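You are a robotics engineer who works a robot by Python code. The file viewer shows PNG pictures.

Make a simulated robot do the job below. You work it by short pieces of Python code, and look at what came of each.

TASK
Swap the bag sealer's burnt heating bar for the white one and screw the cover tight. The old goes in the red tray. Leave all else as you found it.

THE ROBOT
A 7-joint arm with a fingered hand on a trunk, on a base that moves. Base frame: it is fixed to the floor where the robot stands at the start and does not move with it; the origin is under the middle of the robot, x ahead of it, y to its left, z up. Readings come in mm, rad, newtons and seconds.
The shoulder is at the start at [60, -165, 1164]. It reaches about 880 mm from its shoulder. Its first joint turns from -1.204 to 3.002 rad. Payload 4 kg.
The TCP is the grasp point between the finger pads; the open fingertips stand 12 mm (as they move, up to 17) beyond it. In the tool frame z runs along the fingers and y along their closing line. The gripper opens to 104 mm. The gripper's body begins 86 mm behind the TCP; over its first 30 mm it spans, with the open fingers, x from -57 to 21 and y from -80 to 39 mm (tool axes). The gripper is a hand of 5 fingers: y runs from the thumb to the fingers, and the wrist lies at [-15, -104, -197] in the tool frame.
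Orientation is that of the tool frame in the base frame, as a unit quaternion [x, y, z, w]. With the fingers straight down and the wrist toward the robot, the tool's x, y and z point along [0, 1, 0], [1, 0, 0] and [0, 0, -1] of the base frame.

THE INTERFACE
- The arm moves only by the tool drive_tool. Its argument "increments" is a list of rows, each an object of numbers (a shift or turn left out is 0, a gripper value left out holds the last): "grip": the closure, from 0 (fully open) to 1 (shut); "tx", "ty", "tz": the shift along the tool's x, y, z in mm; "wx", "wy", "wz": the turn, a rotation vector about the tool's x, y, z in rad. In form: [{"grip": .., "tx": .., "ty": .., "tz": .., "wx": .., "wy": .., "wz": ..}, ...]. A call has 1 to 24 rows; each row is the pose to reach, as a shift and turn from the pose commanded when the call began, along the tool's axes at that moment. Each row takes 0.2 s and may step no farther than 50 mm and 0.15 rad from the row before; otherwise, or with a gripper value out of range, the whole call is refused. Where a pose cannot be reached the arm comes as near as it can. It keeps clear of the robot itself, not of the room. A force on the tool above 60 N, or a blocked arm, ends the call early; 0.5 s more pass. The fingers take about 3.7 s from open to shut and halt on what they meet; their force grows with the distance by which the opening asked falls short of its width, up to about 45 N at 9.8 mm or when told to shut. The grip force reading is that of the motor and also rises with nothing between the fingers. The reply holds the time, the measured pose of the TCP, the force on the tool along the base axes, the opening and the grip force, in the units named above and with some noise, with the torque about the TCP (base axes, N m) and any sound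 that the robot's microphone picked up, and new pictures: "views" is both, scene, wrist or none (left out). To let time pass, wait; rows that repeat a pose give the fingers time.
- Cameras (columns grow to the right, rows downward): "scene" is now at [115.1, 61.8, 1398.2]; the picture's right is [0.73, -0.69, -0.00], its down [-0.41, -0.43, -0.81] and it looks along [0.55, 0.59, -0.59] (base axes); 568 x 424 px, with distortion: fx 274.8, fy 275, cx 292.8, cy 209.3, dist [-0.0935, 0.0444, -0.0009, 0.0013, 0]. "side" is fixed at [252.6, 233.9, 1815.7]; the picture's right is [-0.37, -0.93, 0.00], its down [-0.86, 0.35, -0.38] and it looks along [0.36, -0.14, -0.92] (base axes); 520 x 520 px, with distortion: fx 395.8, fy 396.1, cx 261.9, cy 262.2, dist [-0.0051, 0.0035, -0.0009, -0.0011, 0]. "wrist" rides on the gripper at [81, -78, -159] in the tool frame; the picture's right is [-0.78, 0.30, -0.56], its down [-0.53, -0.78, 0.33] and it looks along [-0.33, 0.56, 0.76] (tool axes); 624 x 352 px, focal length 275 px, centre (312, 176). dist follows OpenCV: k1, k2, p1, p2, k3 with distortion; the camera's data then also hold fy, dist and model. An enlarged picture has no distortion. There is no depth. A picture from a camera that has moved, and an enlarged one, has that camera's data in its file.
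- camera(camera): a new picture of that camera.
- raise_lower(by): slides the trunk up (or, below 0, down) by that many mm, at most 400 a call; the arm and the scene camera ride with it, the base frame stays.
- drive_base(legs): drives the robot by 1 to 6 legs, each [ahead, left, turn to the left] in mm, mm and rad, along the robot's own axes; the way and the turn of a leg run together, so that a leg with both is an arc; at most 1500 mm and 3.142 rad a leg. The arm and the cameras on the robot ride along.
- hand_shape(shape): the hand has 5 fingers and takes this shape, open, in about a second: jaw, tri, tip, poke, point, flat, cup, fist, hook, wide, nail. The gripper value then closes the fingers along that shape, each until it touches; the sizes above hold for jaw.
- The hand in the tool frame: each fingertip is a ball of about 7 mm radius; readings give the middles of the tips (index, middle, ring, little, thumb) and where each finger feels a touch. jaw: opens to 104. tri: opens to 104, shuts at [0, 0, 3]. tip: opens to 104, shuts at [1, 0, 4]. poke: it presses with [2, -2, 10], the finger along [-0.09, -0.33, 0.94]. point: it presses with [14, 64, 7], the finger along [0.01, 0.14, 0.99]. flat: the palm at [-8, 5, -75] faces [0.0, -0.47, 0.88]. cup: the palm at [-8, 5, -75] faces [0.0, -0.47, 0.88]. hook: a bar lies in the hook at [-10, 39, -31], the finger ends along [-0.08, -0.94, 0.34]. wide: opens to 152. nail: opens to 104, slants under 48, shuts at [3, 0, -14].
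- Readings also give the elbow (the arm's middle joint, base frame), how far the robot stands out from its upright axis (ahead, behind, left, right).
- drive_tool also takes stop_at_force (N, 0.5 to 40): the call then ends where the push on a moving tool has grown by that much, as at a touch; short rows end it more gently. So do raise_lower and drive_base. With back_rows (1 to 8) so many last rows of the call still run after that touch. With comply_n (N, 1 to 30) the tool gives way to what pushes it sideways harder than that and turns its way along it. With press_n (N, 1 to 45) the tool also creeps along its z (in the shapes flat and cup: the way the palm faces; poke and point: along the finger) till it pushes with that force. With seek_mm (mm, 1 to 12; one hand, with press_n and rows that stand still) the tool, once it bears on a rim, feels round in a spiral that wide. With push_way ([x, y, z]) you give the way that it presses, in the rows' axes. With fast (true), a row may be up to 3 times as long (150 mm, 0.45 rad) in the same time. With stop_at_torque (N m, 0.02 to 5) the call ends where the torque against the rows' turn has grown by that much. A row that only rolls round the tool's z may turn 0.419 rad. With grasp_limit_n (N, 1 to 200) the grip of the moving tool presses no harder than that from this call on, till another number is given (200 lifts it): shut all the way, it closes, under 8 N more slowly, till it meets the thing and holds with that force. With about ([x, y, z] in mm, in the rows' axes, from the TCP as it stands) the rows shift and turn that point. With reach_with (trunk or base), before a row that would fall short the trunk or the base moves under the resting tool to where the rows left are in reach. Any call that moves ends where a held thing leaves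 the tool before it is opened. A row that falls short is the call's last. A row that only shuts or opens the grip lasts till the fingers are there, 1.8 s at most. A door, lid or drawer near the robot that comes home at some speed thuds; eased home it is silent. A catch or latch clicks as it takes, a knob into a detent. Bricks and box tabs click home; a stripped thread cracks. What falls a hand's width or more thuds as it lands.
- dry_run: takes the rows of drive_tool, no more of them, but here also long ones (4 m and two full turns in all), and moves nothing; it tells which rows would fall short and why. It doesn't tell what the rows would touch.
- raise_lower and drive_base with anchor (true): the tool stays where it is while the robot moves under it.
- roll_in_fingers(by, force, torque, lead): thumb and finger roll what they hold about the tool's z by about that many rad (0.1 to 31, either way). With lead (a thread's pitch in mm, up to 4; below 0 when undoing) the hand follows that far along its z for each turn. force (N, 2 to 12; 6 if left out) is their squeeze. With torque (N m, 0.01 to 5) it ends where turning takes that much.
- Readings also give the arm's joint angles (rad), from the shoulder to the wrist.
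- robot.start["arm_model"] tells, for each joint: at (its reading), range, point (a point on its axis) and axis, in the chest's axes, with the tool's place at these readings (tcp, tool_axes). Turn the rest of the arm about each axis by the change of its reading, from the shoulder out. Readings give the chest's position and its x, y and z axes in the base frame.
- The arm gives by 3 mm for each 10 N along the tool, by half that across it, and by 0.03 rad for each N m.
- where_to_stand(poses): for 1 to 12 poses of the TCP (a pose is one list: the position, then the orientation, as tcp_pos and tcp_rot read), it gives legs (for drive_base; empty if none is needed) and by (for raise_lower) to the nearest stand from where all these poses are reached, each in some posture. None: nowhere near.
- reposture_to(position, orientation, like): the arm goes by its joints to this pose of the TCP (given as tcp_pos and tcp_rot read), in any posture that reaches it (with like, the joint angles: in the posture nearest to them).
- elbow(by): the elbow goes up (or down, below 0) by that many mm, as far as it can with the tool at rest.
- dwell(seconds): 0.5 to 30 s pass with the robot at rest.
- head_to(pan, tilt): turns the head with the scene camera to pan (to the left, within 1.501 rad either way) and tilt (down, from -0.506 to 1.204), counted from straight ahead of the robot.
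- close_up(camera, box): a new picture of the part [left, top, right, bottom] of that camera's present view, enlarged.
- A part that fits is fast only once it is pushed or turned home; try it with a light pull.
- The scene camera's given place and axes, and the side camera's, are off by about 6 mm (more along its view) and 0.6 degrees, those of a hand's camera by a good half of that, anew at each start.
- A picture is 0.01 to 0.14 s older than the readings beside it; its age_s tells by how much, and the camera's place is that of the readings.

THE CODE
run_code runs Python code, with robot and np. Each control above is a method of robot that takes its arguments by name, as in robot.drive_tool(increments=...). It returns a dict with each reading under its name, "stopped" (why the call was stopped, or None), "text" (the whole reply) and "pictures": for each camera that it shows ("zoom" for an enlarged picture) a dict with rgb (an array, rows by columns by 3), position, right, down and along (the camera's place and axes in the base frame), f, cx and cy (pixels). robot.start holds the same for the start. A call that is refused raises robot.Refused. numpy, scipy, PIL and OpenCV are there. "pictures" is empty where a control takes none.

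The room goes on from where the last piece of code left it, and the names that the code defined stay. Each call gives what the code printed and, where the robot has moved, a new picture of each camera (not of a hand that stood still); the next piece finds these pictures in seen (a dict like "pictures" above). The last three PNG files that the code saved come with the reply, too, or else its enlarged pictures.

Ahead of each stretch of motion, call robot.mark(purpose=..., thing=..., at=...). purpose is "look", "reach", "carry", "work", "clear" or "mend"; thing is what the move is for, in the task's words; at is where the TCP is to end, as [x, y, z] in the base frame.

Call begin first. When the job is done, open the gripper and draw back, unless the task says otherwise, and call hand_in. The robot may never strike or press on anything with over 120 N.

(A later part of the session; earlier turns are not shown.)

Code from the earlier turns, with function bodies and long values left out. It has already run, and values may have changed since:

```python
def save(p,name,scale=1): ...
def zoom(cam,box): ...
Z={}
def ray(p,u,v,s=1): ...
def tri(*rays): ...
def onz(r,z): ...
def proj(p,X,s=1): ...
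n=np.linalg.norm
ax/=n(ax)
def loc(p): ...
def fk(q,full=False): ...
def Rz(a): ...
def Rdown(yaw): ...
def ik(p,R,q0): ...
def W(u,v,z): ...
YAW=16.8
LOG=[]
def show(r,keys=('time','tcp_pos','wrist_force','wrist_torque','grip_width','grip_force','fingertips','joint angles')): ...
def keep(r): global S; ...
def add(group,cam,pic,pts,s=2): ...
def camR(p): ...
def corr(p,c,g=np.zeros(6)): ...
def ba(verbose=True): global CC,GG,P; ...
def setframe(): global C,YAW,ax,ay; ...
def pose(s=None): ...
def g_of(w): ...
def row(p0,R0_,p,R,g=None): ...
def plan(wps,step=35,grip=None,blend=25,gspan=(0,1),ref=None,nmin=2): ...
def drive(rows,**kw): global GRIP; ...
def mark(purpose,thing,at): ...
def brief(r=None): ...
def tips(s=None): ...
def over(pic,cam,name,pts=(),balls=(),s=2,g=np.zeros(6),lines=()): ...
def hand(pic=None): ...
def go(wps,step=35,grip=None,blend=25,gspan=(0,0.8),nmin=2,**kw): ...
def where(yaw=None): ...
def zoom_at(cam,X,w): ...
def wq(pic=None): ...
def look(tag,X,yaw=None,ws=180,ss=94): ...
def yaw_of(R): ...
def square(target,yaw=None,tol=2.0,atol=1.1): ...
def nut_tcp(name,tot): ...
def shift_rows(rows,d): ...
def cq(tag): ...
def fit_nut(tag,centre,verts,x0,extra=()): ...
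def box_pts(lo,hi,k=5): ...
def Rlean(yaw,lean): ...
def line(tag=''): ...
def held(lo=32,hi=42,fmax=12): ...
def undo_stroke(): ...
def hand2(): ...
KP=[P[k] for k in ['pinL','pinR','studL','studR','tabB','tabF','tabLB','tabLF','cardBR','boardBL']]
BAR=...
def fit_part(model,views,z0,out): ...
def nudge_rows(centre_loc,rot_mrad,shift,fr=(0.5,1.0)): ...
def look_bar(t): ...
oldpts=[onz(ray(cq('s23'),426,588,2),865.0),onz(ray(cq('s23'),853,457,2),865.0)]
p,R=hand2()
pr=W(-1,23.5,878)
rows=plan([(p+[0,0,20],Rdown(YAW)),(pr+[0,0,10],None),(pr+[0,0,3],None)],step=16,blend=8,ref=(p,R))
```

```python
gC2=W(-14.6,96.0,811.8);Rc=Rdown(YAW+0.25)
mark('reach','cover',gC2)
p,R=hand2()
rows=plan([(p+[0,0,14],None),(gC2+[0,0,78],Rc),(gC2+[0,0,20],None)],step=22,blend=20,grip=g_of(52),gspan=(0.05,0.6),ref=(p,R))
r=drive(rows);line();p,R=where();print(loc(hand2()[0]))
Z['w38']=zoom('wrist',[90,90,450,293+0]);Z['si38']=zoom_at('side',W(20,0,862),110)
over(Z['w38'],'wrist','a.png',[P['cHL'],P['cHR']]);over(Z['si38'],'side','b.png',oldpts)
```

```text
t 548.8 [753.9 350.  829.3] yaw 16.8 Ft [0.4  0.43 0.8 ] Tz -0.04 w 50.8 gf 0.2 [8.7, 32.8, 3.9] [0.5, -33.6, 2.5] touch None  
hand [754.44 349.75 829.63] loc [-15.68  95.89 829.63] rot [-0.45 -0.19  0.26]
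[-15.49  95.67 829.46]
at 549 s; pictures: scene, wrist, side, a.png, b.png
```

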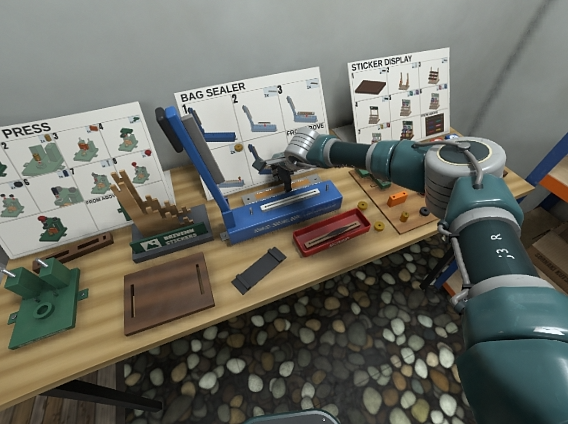

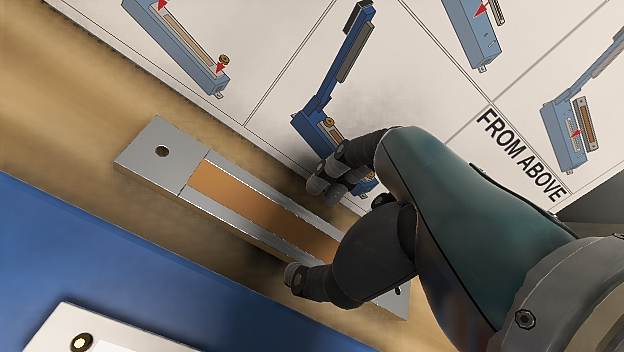

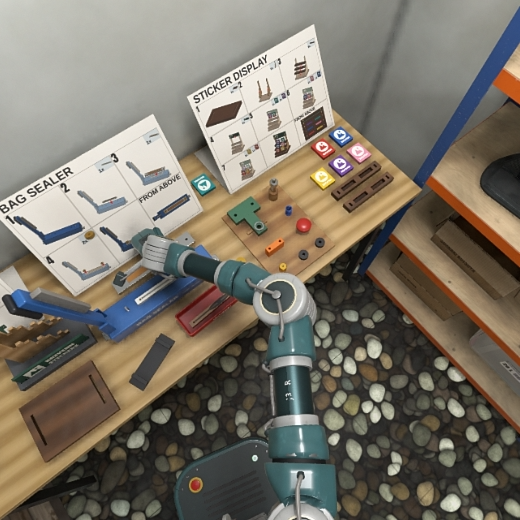

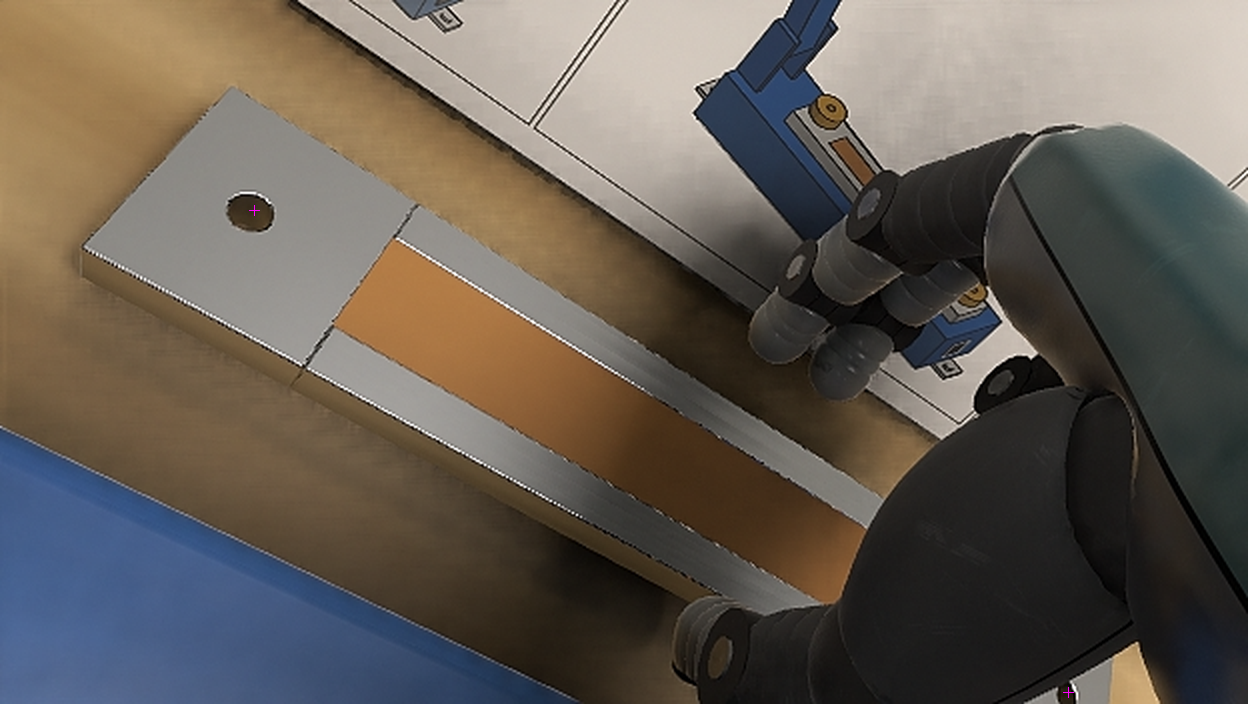

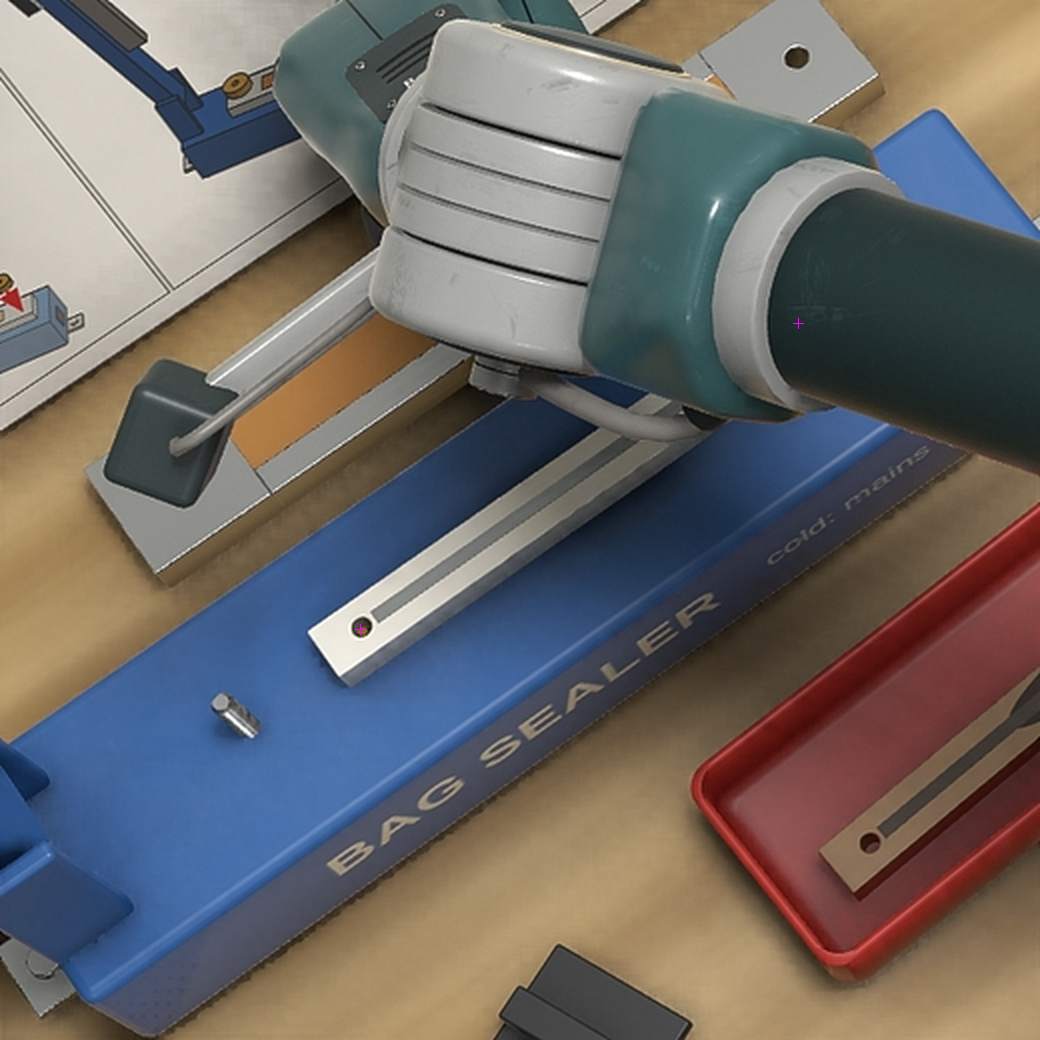

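```python
rows=plan([(gC2+[0,0,0.3],Rc)],step=8,ref=hand2())
r=drive(rows,stop_at_force=5);line();where()
r=drive([{'grip':1.0},{'grip':1.0}],grasp_limit_n=15);brief()
Z['w39']=zoom('wrist',[90,100,480,320]);over(Z['w39'],'wrist','a.png',[P['cHL'],P['cHR']])
```

```text
t 550.5 [753.7 349.8 812.6] yaw 16.3 Ft [0.48 0.14 0.2 ] Tz -0.01 w 50.8 gf 0.1 [8.7, 32.8, 3.9] [0.5, -33.6, 2.5] touch None  
hand [754.48 350.38 812.06] loc [-15.09  96.11 812.06] rot [ 0.33 -0.2  -0.22]
time: 552.4
tcp_pos: [753.7, 349.7, 812.5]
tcp_rot: [0.6, 0.8, 0.002, 0.0]
wrist_force: [-0.1, 1.0, -0.4]
mean force: [0.04, 0.2, 0.05]
wrist_torque: [0.03, 0.05, 0.02]
grip_width: 33.1
grip_force: 15.4
fingertips: [[8.5, 21.1, 3.8], [-9.0, 21.5, 3.0], [-25.3, -7.4, -62.9], [-35.7, -8.6, -67.4], [0.0, -28.2, 3.3]]
touch: [[9.2, 16.4, 3.6], [-8.7, 16.6, 2.1], -, -, [-0.3, -22.0, 3.1]]
joint angles: [1.449, 0.4, -1.883, 1.114, -1.96, 0.644, -2.417]
joints allow a turn about the tool's z of: [1.571, -0.175]
chest position: [41.2, 402.2, 1171.6]
  local [-15.52  95.17 812.5 ] rot err [ 0.18 -0.14 -0.22] F tool [0.99 0.18 0.4 ]
at 552 s; pictures: scene, wrist, side, a.png
```

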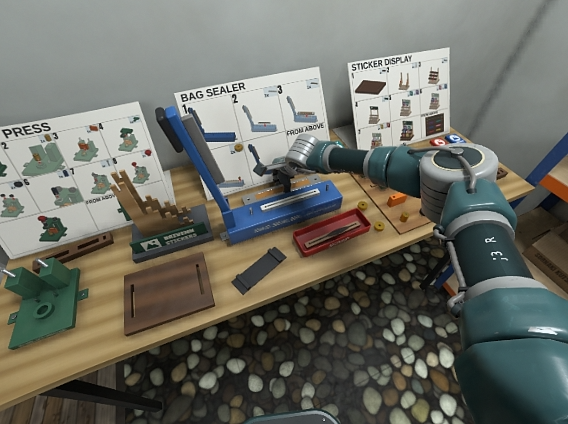

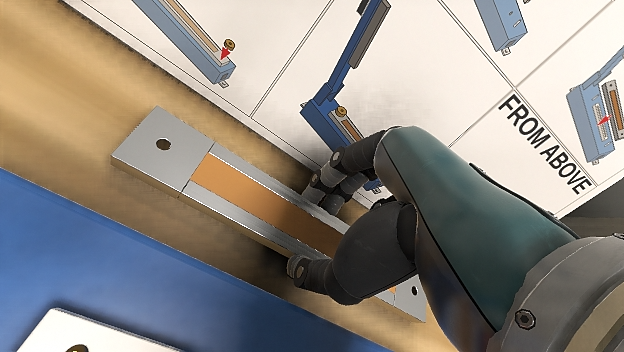

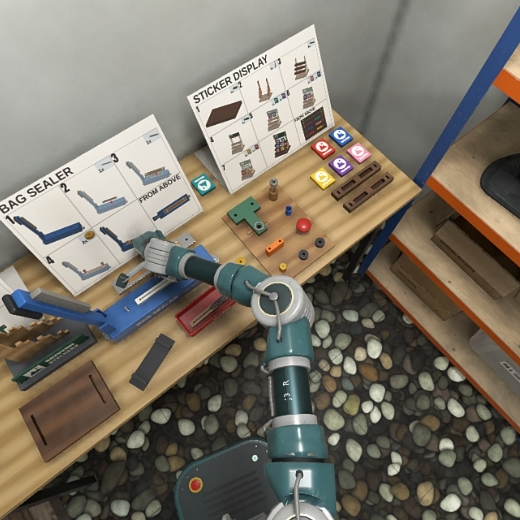

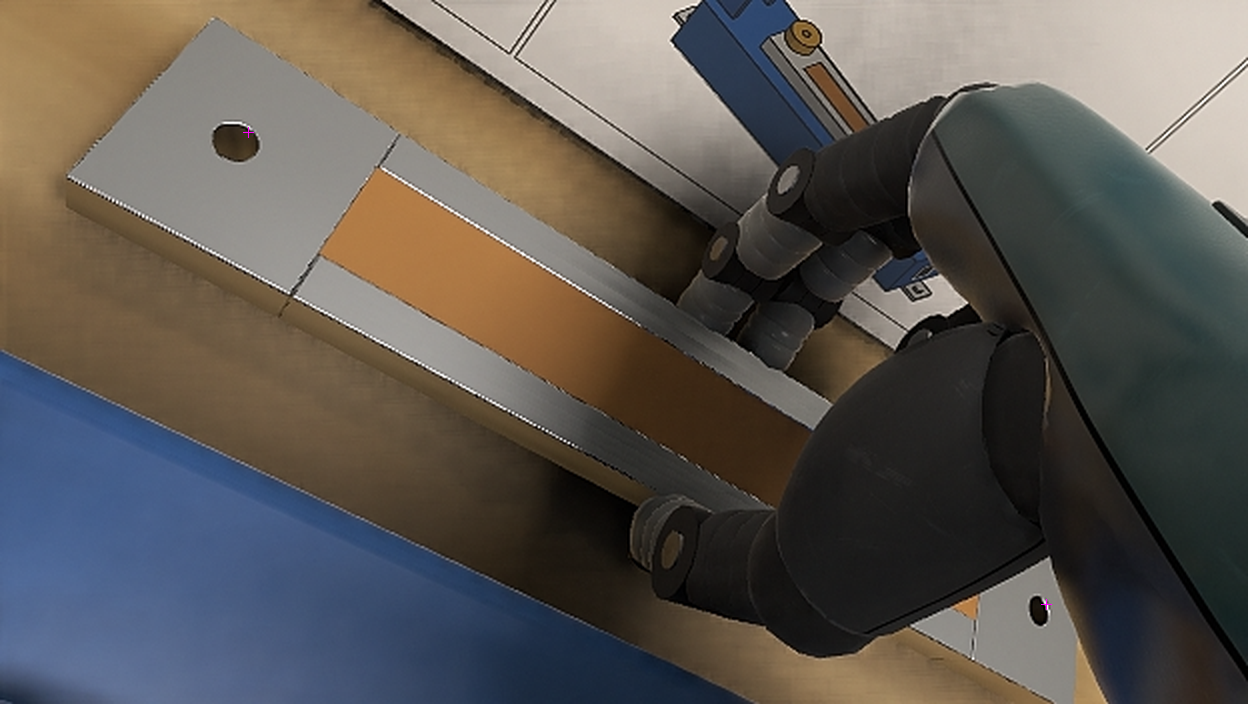

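```python
q=wq(Z['w39']);a=onz(ray(q,236,141,2),-0.3);b=onz(ray(q,1039,610,2),-0.3);print(a,b,n(a-b))
inyaw=np.degrees(np.arctan2(-(a-b)[1],(a-b)[0]));ctr=(a+b)/2;print(inyaw,ctr)
Rb=Rdown(YAW-inyaw);hov=W(0.1,0,896.5)-Rb@ctr
mark('carry','cover',hov-[0,0,29.5])
p,R=hand2()
rows=plan([(p+[0,0,100],None),(hov+[0,0,16],Rb),(hov,None)],step=28,blend=25,ref=(p,R))
r=drive(rows);line()
def look_cov(t):
    Z['s'+t]=zoom_at('scene',W(0,0,880),104);Z['w'+t+'R']=zoom('wrist',[330,255,460,328]);Z['w'+t+'L']=zoom('wrist',[80,98,270,205]);p,R=where()
    over(Z['s'+t],'scene','a.png',KP[2:]+[P['studLb'],P['studRb']]);over(Z['w'+t+'L'],'wrist','b.png',KP[2:]);over(Z['w'+t+'R'],'wrist','c.png',KP[2:])
    Z['si'+t]=zoom_at('side',W(0,0,885),118)
look_cov('40')
```

```text
[109.48  -5.7   -0.3 ] [-106.63   -3.22   -0.3 ] 216.12719044691582
0.6571598652058189 [ 1.42 -4.46 -0.3 ]
 t 554.9 [661.7 336.9 897.5] yaw 16.3 Ft [0.73 0.01 2.1 ] Tz 0.02 w 32.2 gf 14.8 [8.5, 21.1, 3.8] [0.0, -28.2, 3.3] touch [[8.6, 17.4, 3.8], [-0.4, -22.3, 2.7]]  
hand [663.42 337.69 896.48] loc [ -1.43   5.19 896.48] rot [-0.09  0.2  -0.18]
at 555 s; pictures: scene, wrist, side, a.png, b.png, c.png
```

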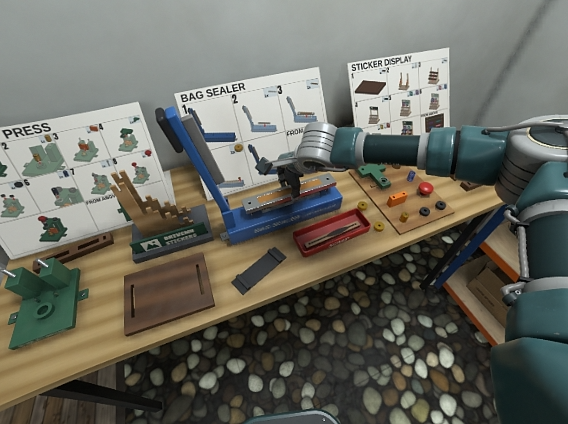

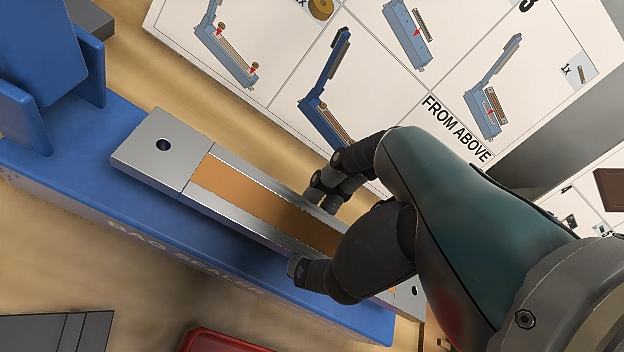

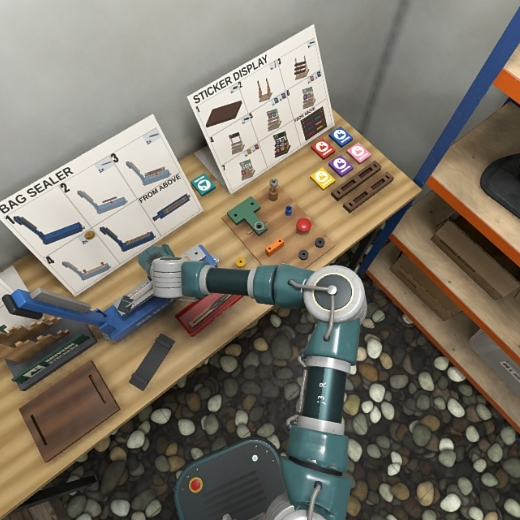

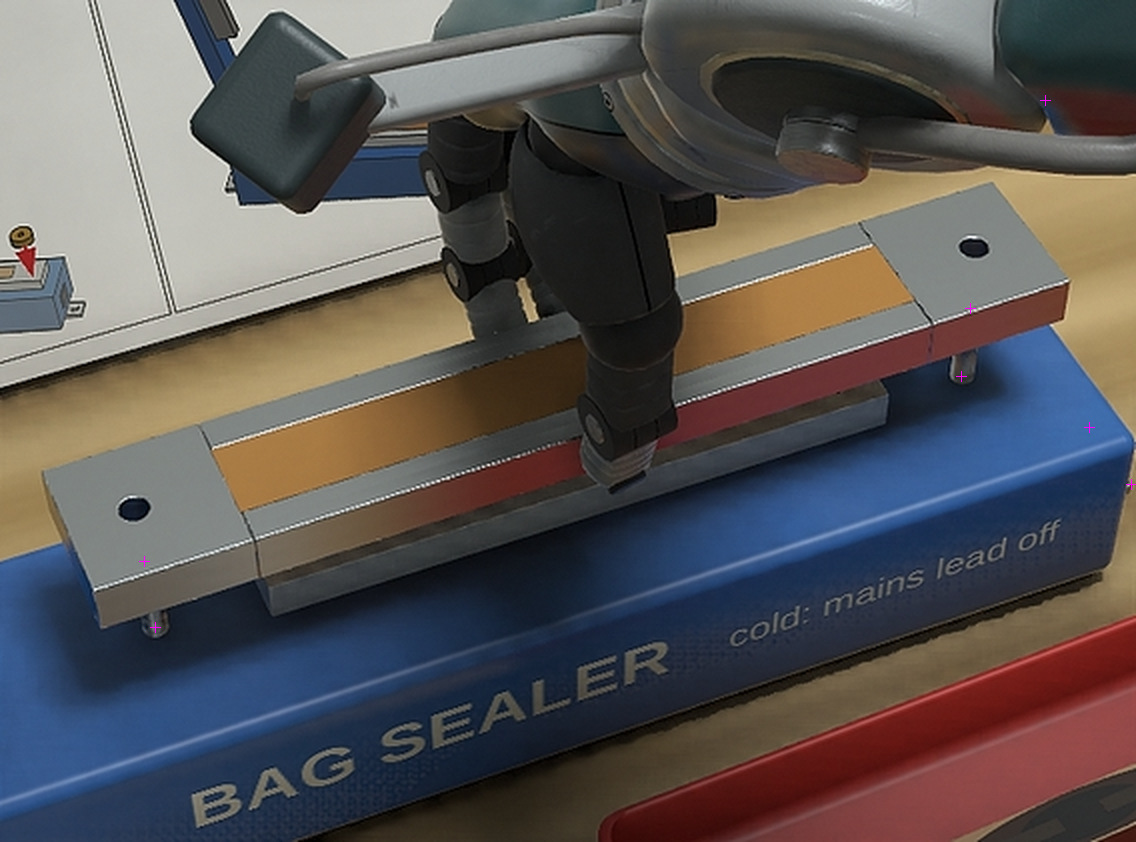

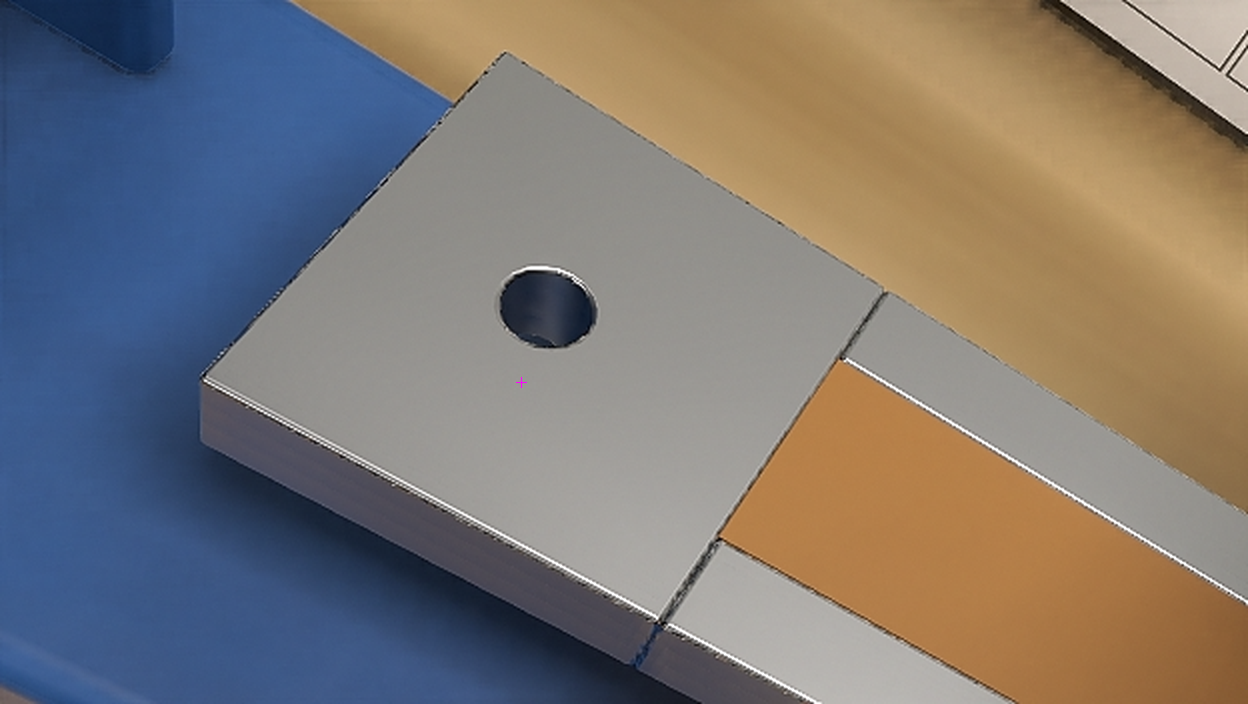

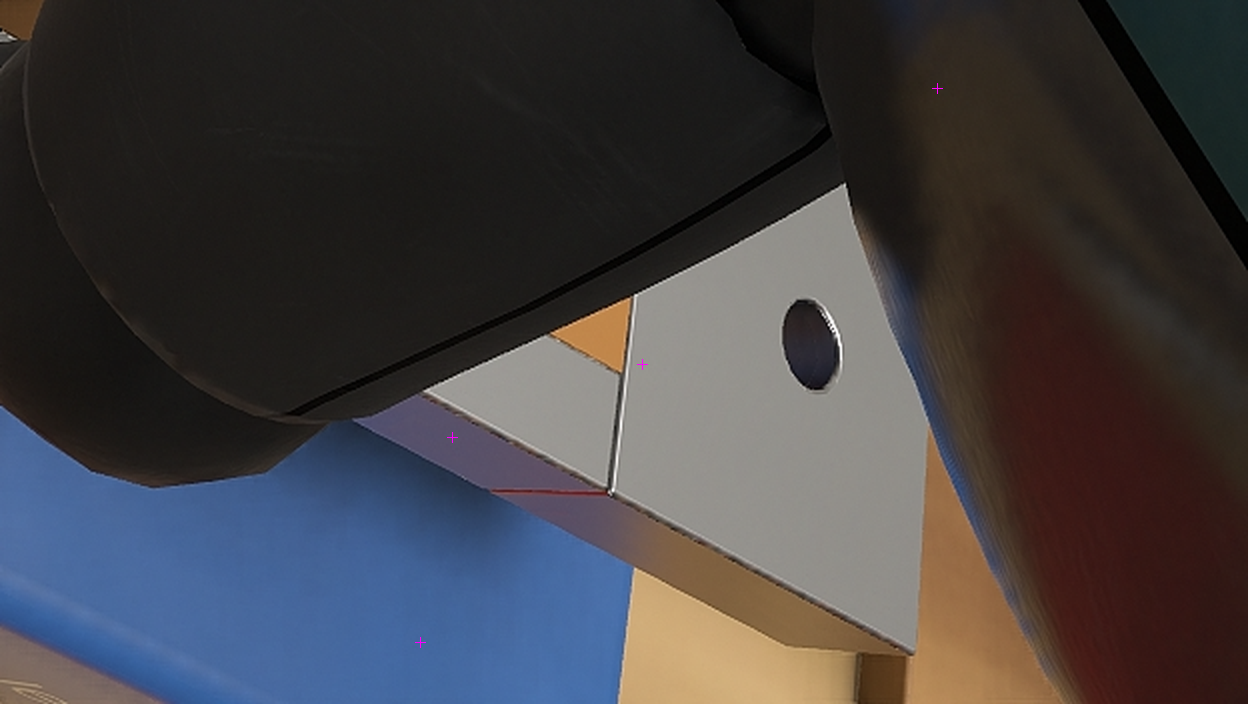

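```python
over(Z['si40'],'side','a.png',KP[2:])
```

```text
at 555 s; pictures: a.png
```

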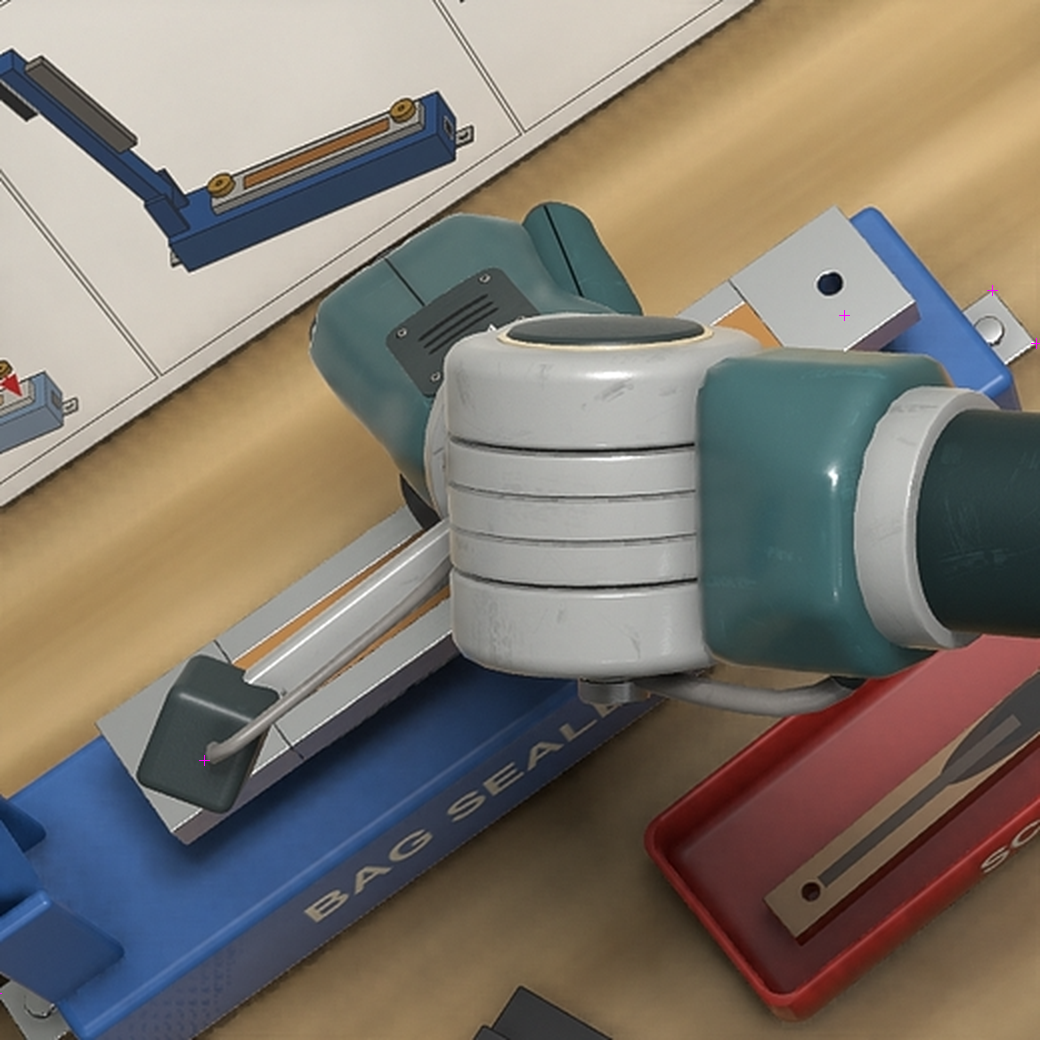

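```python
c0=np.mean([loc(P[k]) for k in ['covFL','covBL','covFR','covBR','seamLF','seamLB','seamRF','seamRB']],axis=0);print(c0)
COV={'_'+k:loc(P[k])-c0 for k in ['covFL','covBL','covFR','covBR','seamLF','seamLB','seamRF','seamRB','covFLb','covFRb','orLB','orLF','orRB','orRF']}
COV.update(hL=(108.2,0,0),hR=(-108.2,0,0))
o=fit_part(COV,{'scene':[('s40',{'studLb':(155,631),'studRb':(962,377),'hL':(134,508),'hR':(974,246),'_covBL':(43,472),'_covFL':(95,590),'_covFLb':(102,628),'_covBR':(992,181),'_covFR':(1069,280),'_covFRb':(1063,318),'_seamLB':(201,425),'_seamLF':(254,541),'_seamRB':(861,221),'_seamRF':(931,323)})],
'side':[('si40',{'hR':(829,283),'_covBR':(836,205),'_covFR':(914,302),'_seamRB':(730,279),'_covBL':(95,722),'_covFL':(171,831),'_seamLB':(216,641),'_seamLF':(292,745)})],
'wrist':[('w40L',{'hL':(547,307),'_covBL':(506,51),'_covFL':(202,377),'_seamLB':(886,291),'_seamLF':(661,623)}),('w40R',{'hR':(812,345),'_covFR':(915,654),'_seamRF':(611,493)})]},896,{'L':(108.2,0,-12.3),'R':(-108.2,0,-12.3)})
print(loc(P['studL']),loc(P['studR']))
```

```text
[ -0.22   0.06 867.05]
res s40 studLb [ 1.07 -2.54]
res s40 hL [1.05 1.72]
res s40 _covFRb [ 1.63 -1.53]
res s40 _seamLF [ 1.68 -1.45]
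res s40 _seamRB [-2.83  1.33]
res si40 _seamLB [-1.23 -2.43]
part [  0.02   1.39 896.95] rot mrad [-1.78  7.3  -6.94] sd [0.12 0.24 0.37 3.71 1.74 1.12] cams [ 0.19  0.15 -0.52  0.48 -0.24  1.23 -0.01 -0.03 -0.    0.11 -0.04  0.03  0.79 -0.68 -0.54  0.97 -0.15 -0.22]
{'L': array([108.12,   0.62, 883.86]), 'R': array([-108.27,    2.12,  885.44])}
[108.16  -0.06 878.65] [-107.96   -0.09  878.63]
at 555 s; pictures: none, as the robot has not moved
```

```python
r=drive(nudge_rows((0.02,1.39,896.95),(0,-7,6.9),(0.2,-1.5,-2.8)));line()
look_cov('41');over(Z['si41'],'side','c.png',KP[2:])
```

```text
t 555.5 [660.8 338.4 895.5] yaw 15.7 Ft [-0.    0.32  1.6 ] Tz -0.02 w 32.2 gf 14.5 [8.5, 21.1, 3.8] [0.0, -28.2, 3.3] touch [[9.0, 17.5, 4.7], [0.0, -23.3, 3.8]]  
hand [661.55 337.13 895.48] loc [ -1.42   3.24 895.48] rot [ 0.59  0.11 -0.71]
at 556 s; pictures: scene, wrist, side, a.png, b.png, c.png
```

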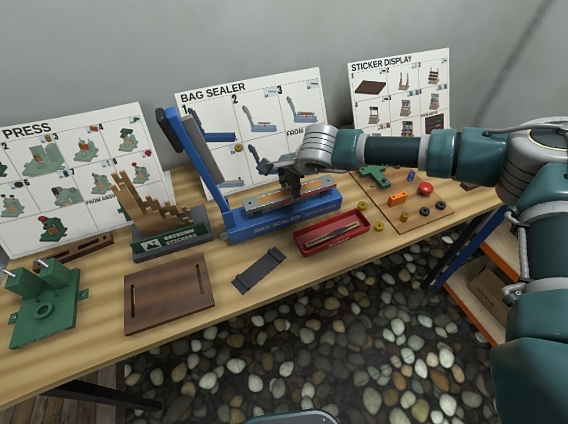

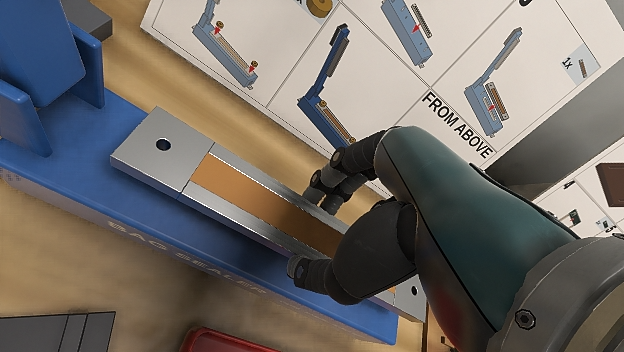

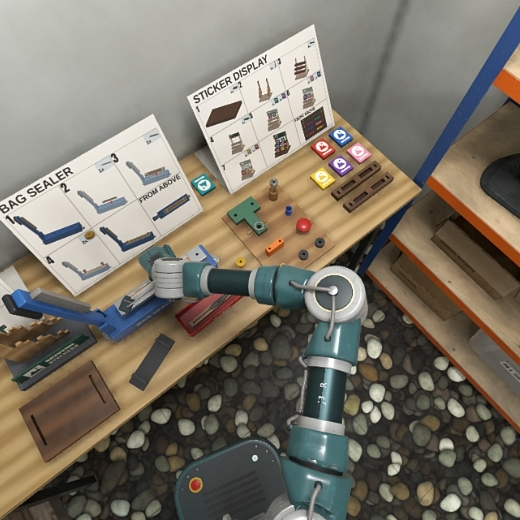

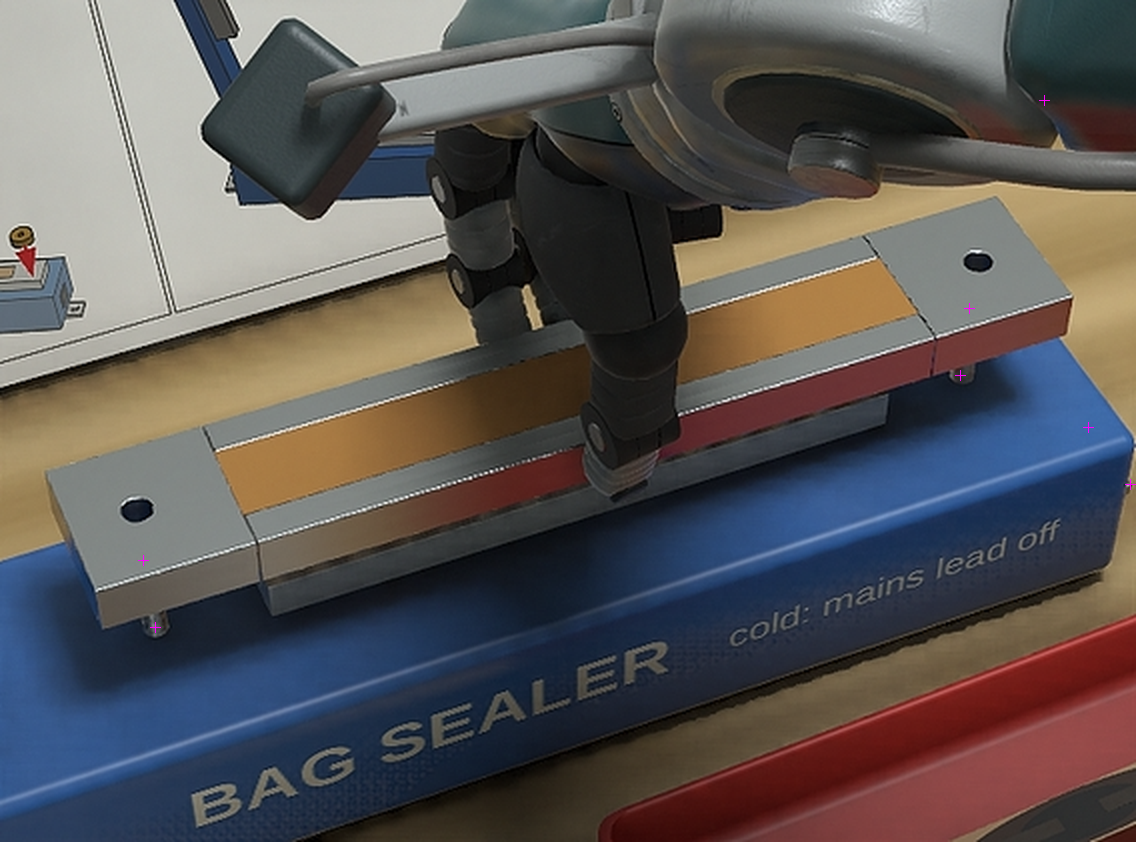

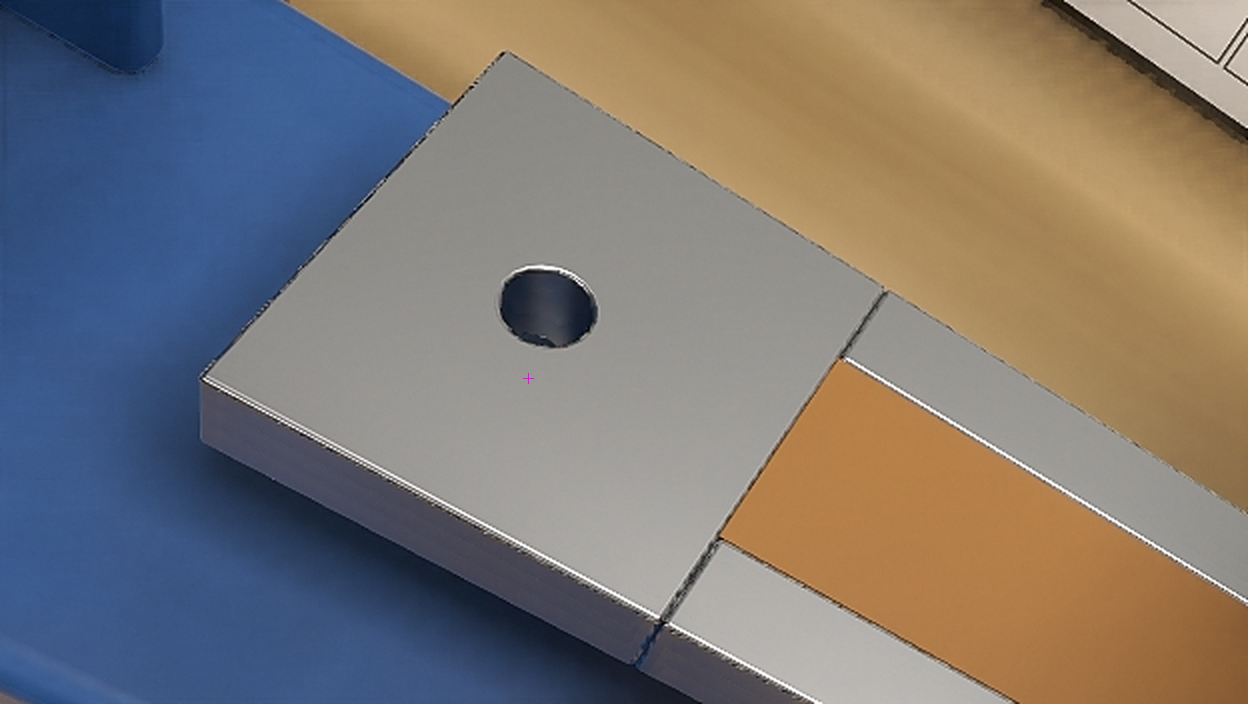

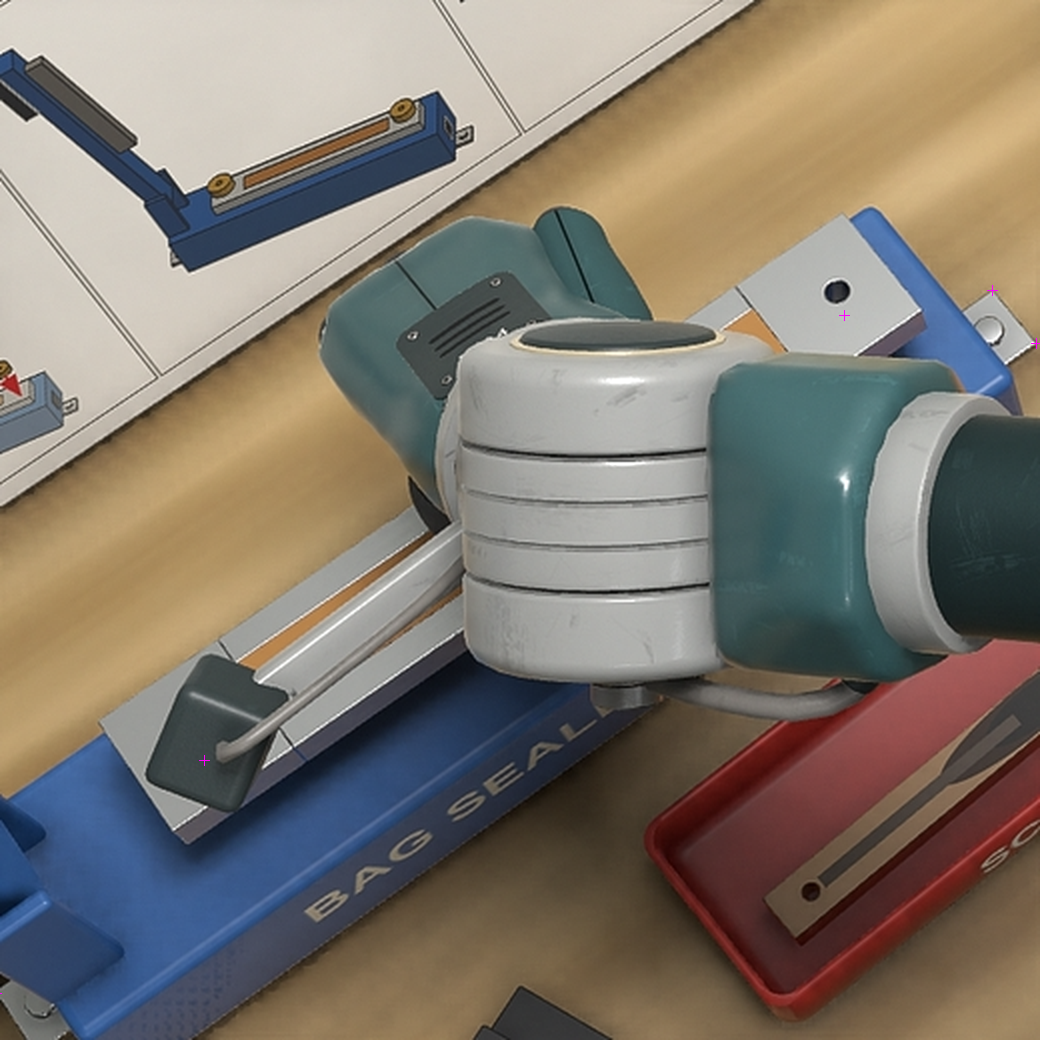

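```python
o=fit_part(COV,{'scene':[('s41',{'studLb':(155,630),'studRb':(962,377),'hL':(137,509),'hR':(978,260),'_covBL':(46,472),'_covFL':(97,591),'_covFLb':(103,629),'_covBR':(997,195),'_covFR':(1073,296),'_covFRb':(1067,334),'_seamLB':(204,427),'_seamLF':(257,544),'_seamRB':(865,236),'_seamRF':(935,337)})],
'side':[('si41',{'hR':(837,291),'_covBR':(844,213),'_covFR':(922,311),'_seamRB':(737,287),'_covBL':(99,722),'_covFL':(173,830),'_seamLB':(219,641),'_seamLF':(295,747)})],
'wrist':[('w41L',{'hL':(548,306),'_covBL':(506,51),'_covFL':(202,377),'_seamLB':(886,291),'_seamLF':(661,623)}),('w41R',{'hR':(812,345),'_covFR':(915,654),'_seamRF':(611,493)})]},896,{'L':(108.2,0,-12.3),'R':(-108.2,0,-12.3)})
```

```text
res s41 studLb [ 0.84 -2.04]
res s41 hL [0.83 2.1 ]
res s41 hR [0.68 1.88]
res s41 _seamRB [-1.8  -0.88]
res w41L _seamLF [ 1.98 -0.87]
part [ -0.51   0.15 895.14] rot mrad [ 0.94 -4.81  1.26] sd [0.12 0.24 0.37 3.71 1.75 1.12] cams [ 0.06  0.2  -0.66  0.57 -0.16  0.37 -0.01 -0.02 -0.    0.07 -0.05  0.03  1.05 -0.56  0.65  1.55 -0.77 -0.61]
{'L': array([107.75,   0.29, 883.36]), 'R': array([-108.65,    0.02,  882.32])}
at 556 s; pictures: none, as the robot has not moved
```

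```python
p,R=hand()
rows=[row(p,R,p+[0,0,-z]+ax*min(0.6,z*0.3),R) for z in (1.2,2.4,3.6,4.8,6,7.5,9.5,12,15,18,21,23.5,25.5,27,28.5,30,31.5,33)]
r=drive(rows,stop_at_force=7);brief()
look_cov('42');over(Z['si42'],'side','c.png',KP[2:])
```

```text
time: 559.7
tcp_pos: [660.7, 336.8, 867.8]
tcp_rot: [0.604, 0.797, 0.002, -0.005]
wrist_force: [1.0, -1.0, 0.3]
wrist_torque: [0.0, 0.0, -0.01]
grip_width: 31.9
grip_force: 15.1
fingertips: [[8.5, 21.1, 3.8], [-7.2, 22.0, 3.7], [-25.3, -4.6, -66.3], [-37.0, -6.6, -70.8], [0.0, -28.2, 3.3]]
touch: [[7.5, 17.2, 3.8], [-8.3, 17.0, 4.1], -, -, [-0.4, -22.9, 3.0]]
joint angles: [1.585, 0.642, -1.908, 1.646, -2.162, 0.817, -2.098]
joints allow a turn about the tool's z of: [2.618, -0.349]
chest position: [41.0, 400.4, 1172.5]
stopped in row 18: the force on the tool changed by as much as was asked; the commanded pose now lies on the row's line, as far along as the tool got
  local [ -1.5    2.33 867.8 ] rot err [ 0.53  0.32 -0.8 ] F tool [-1.23  0.69 -0.31]
hand [660.81 338.4  866.92] loc [  0.     2.89 866.92] rot [ 0.58  0.27 -0.72]
at 560 s; pictures: scene, wrist, side, a.png, b.png, c.png
```

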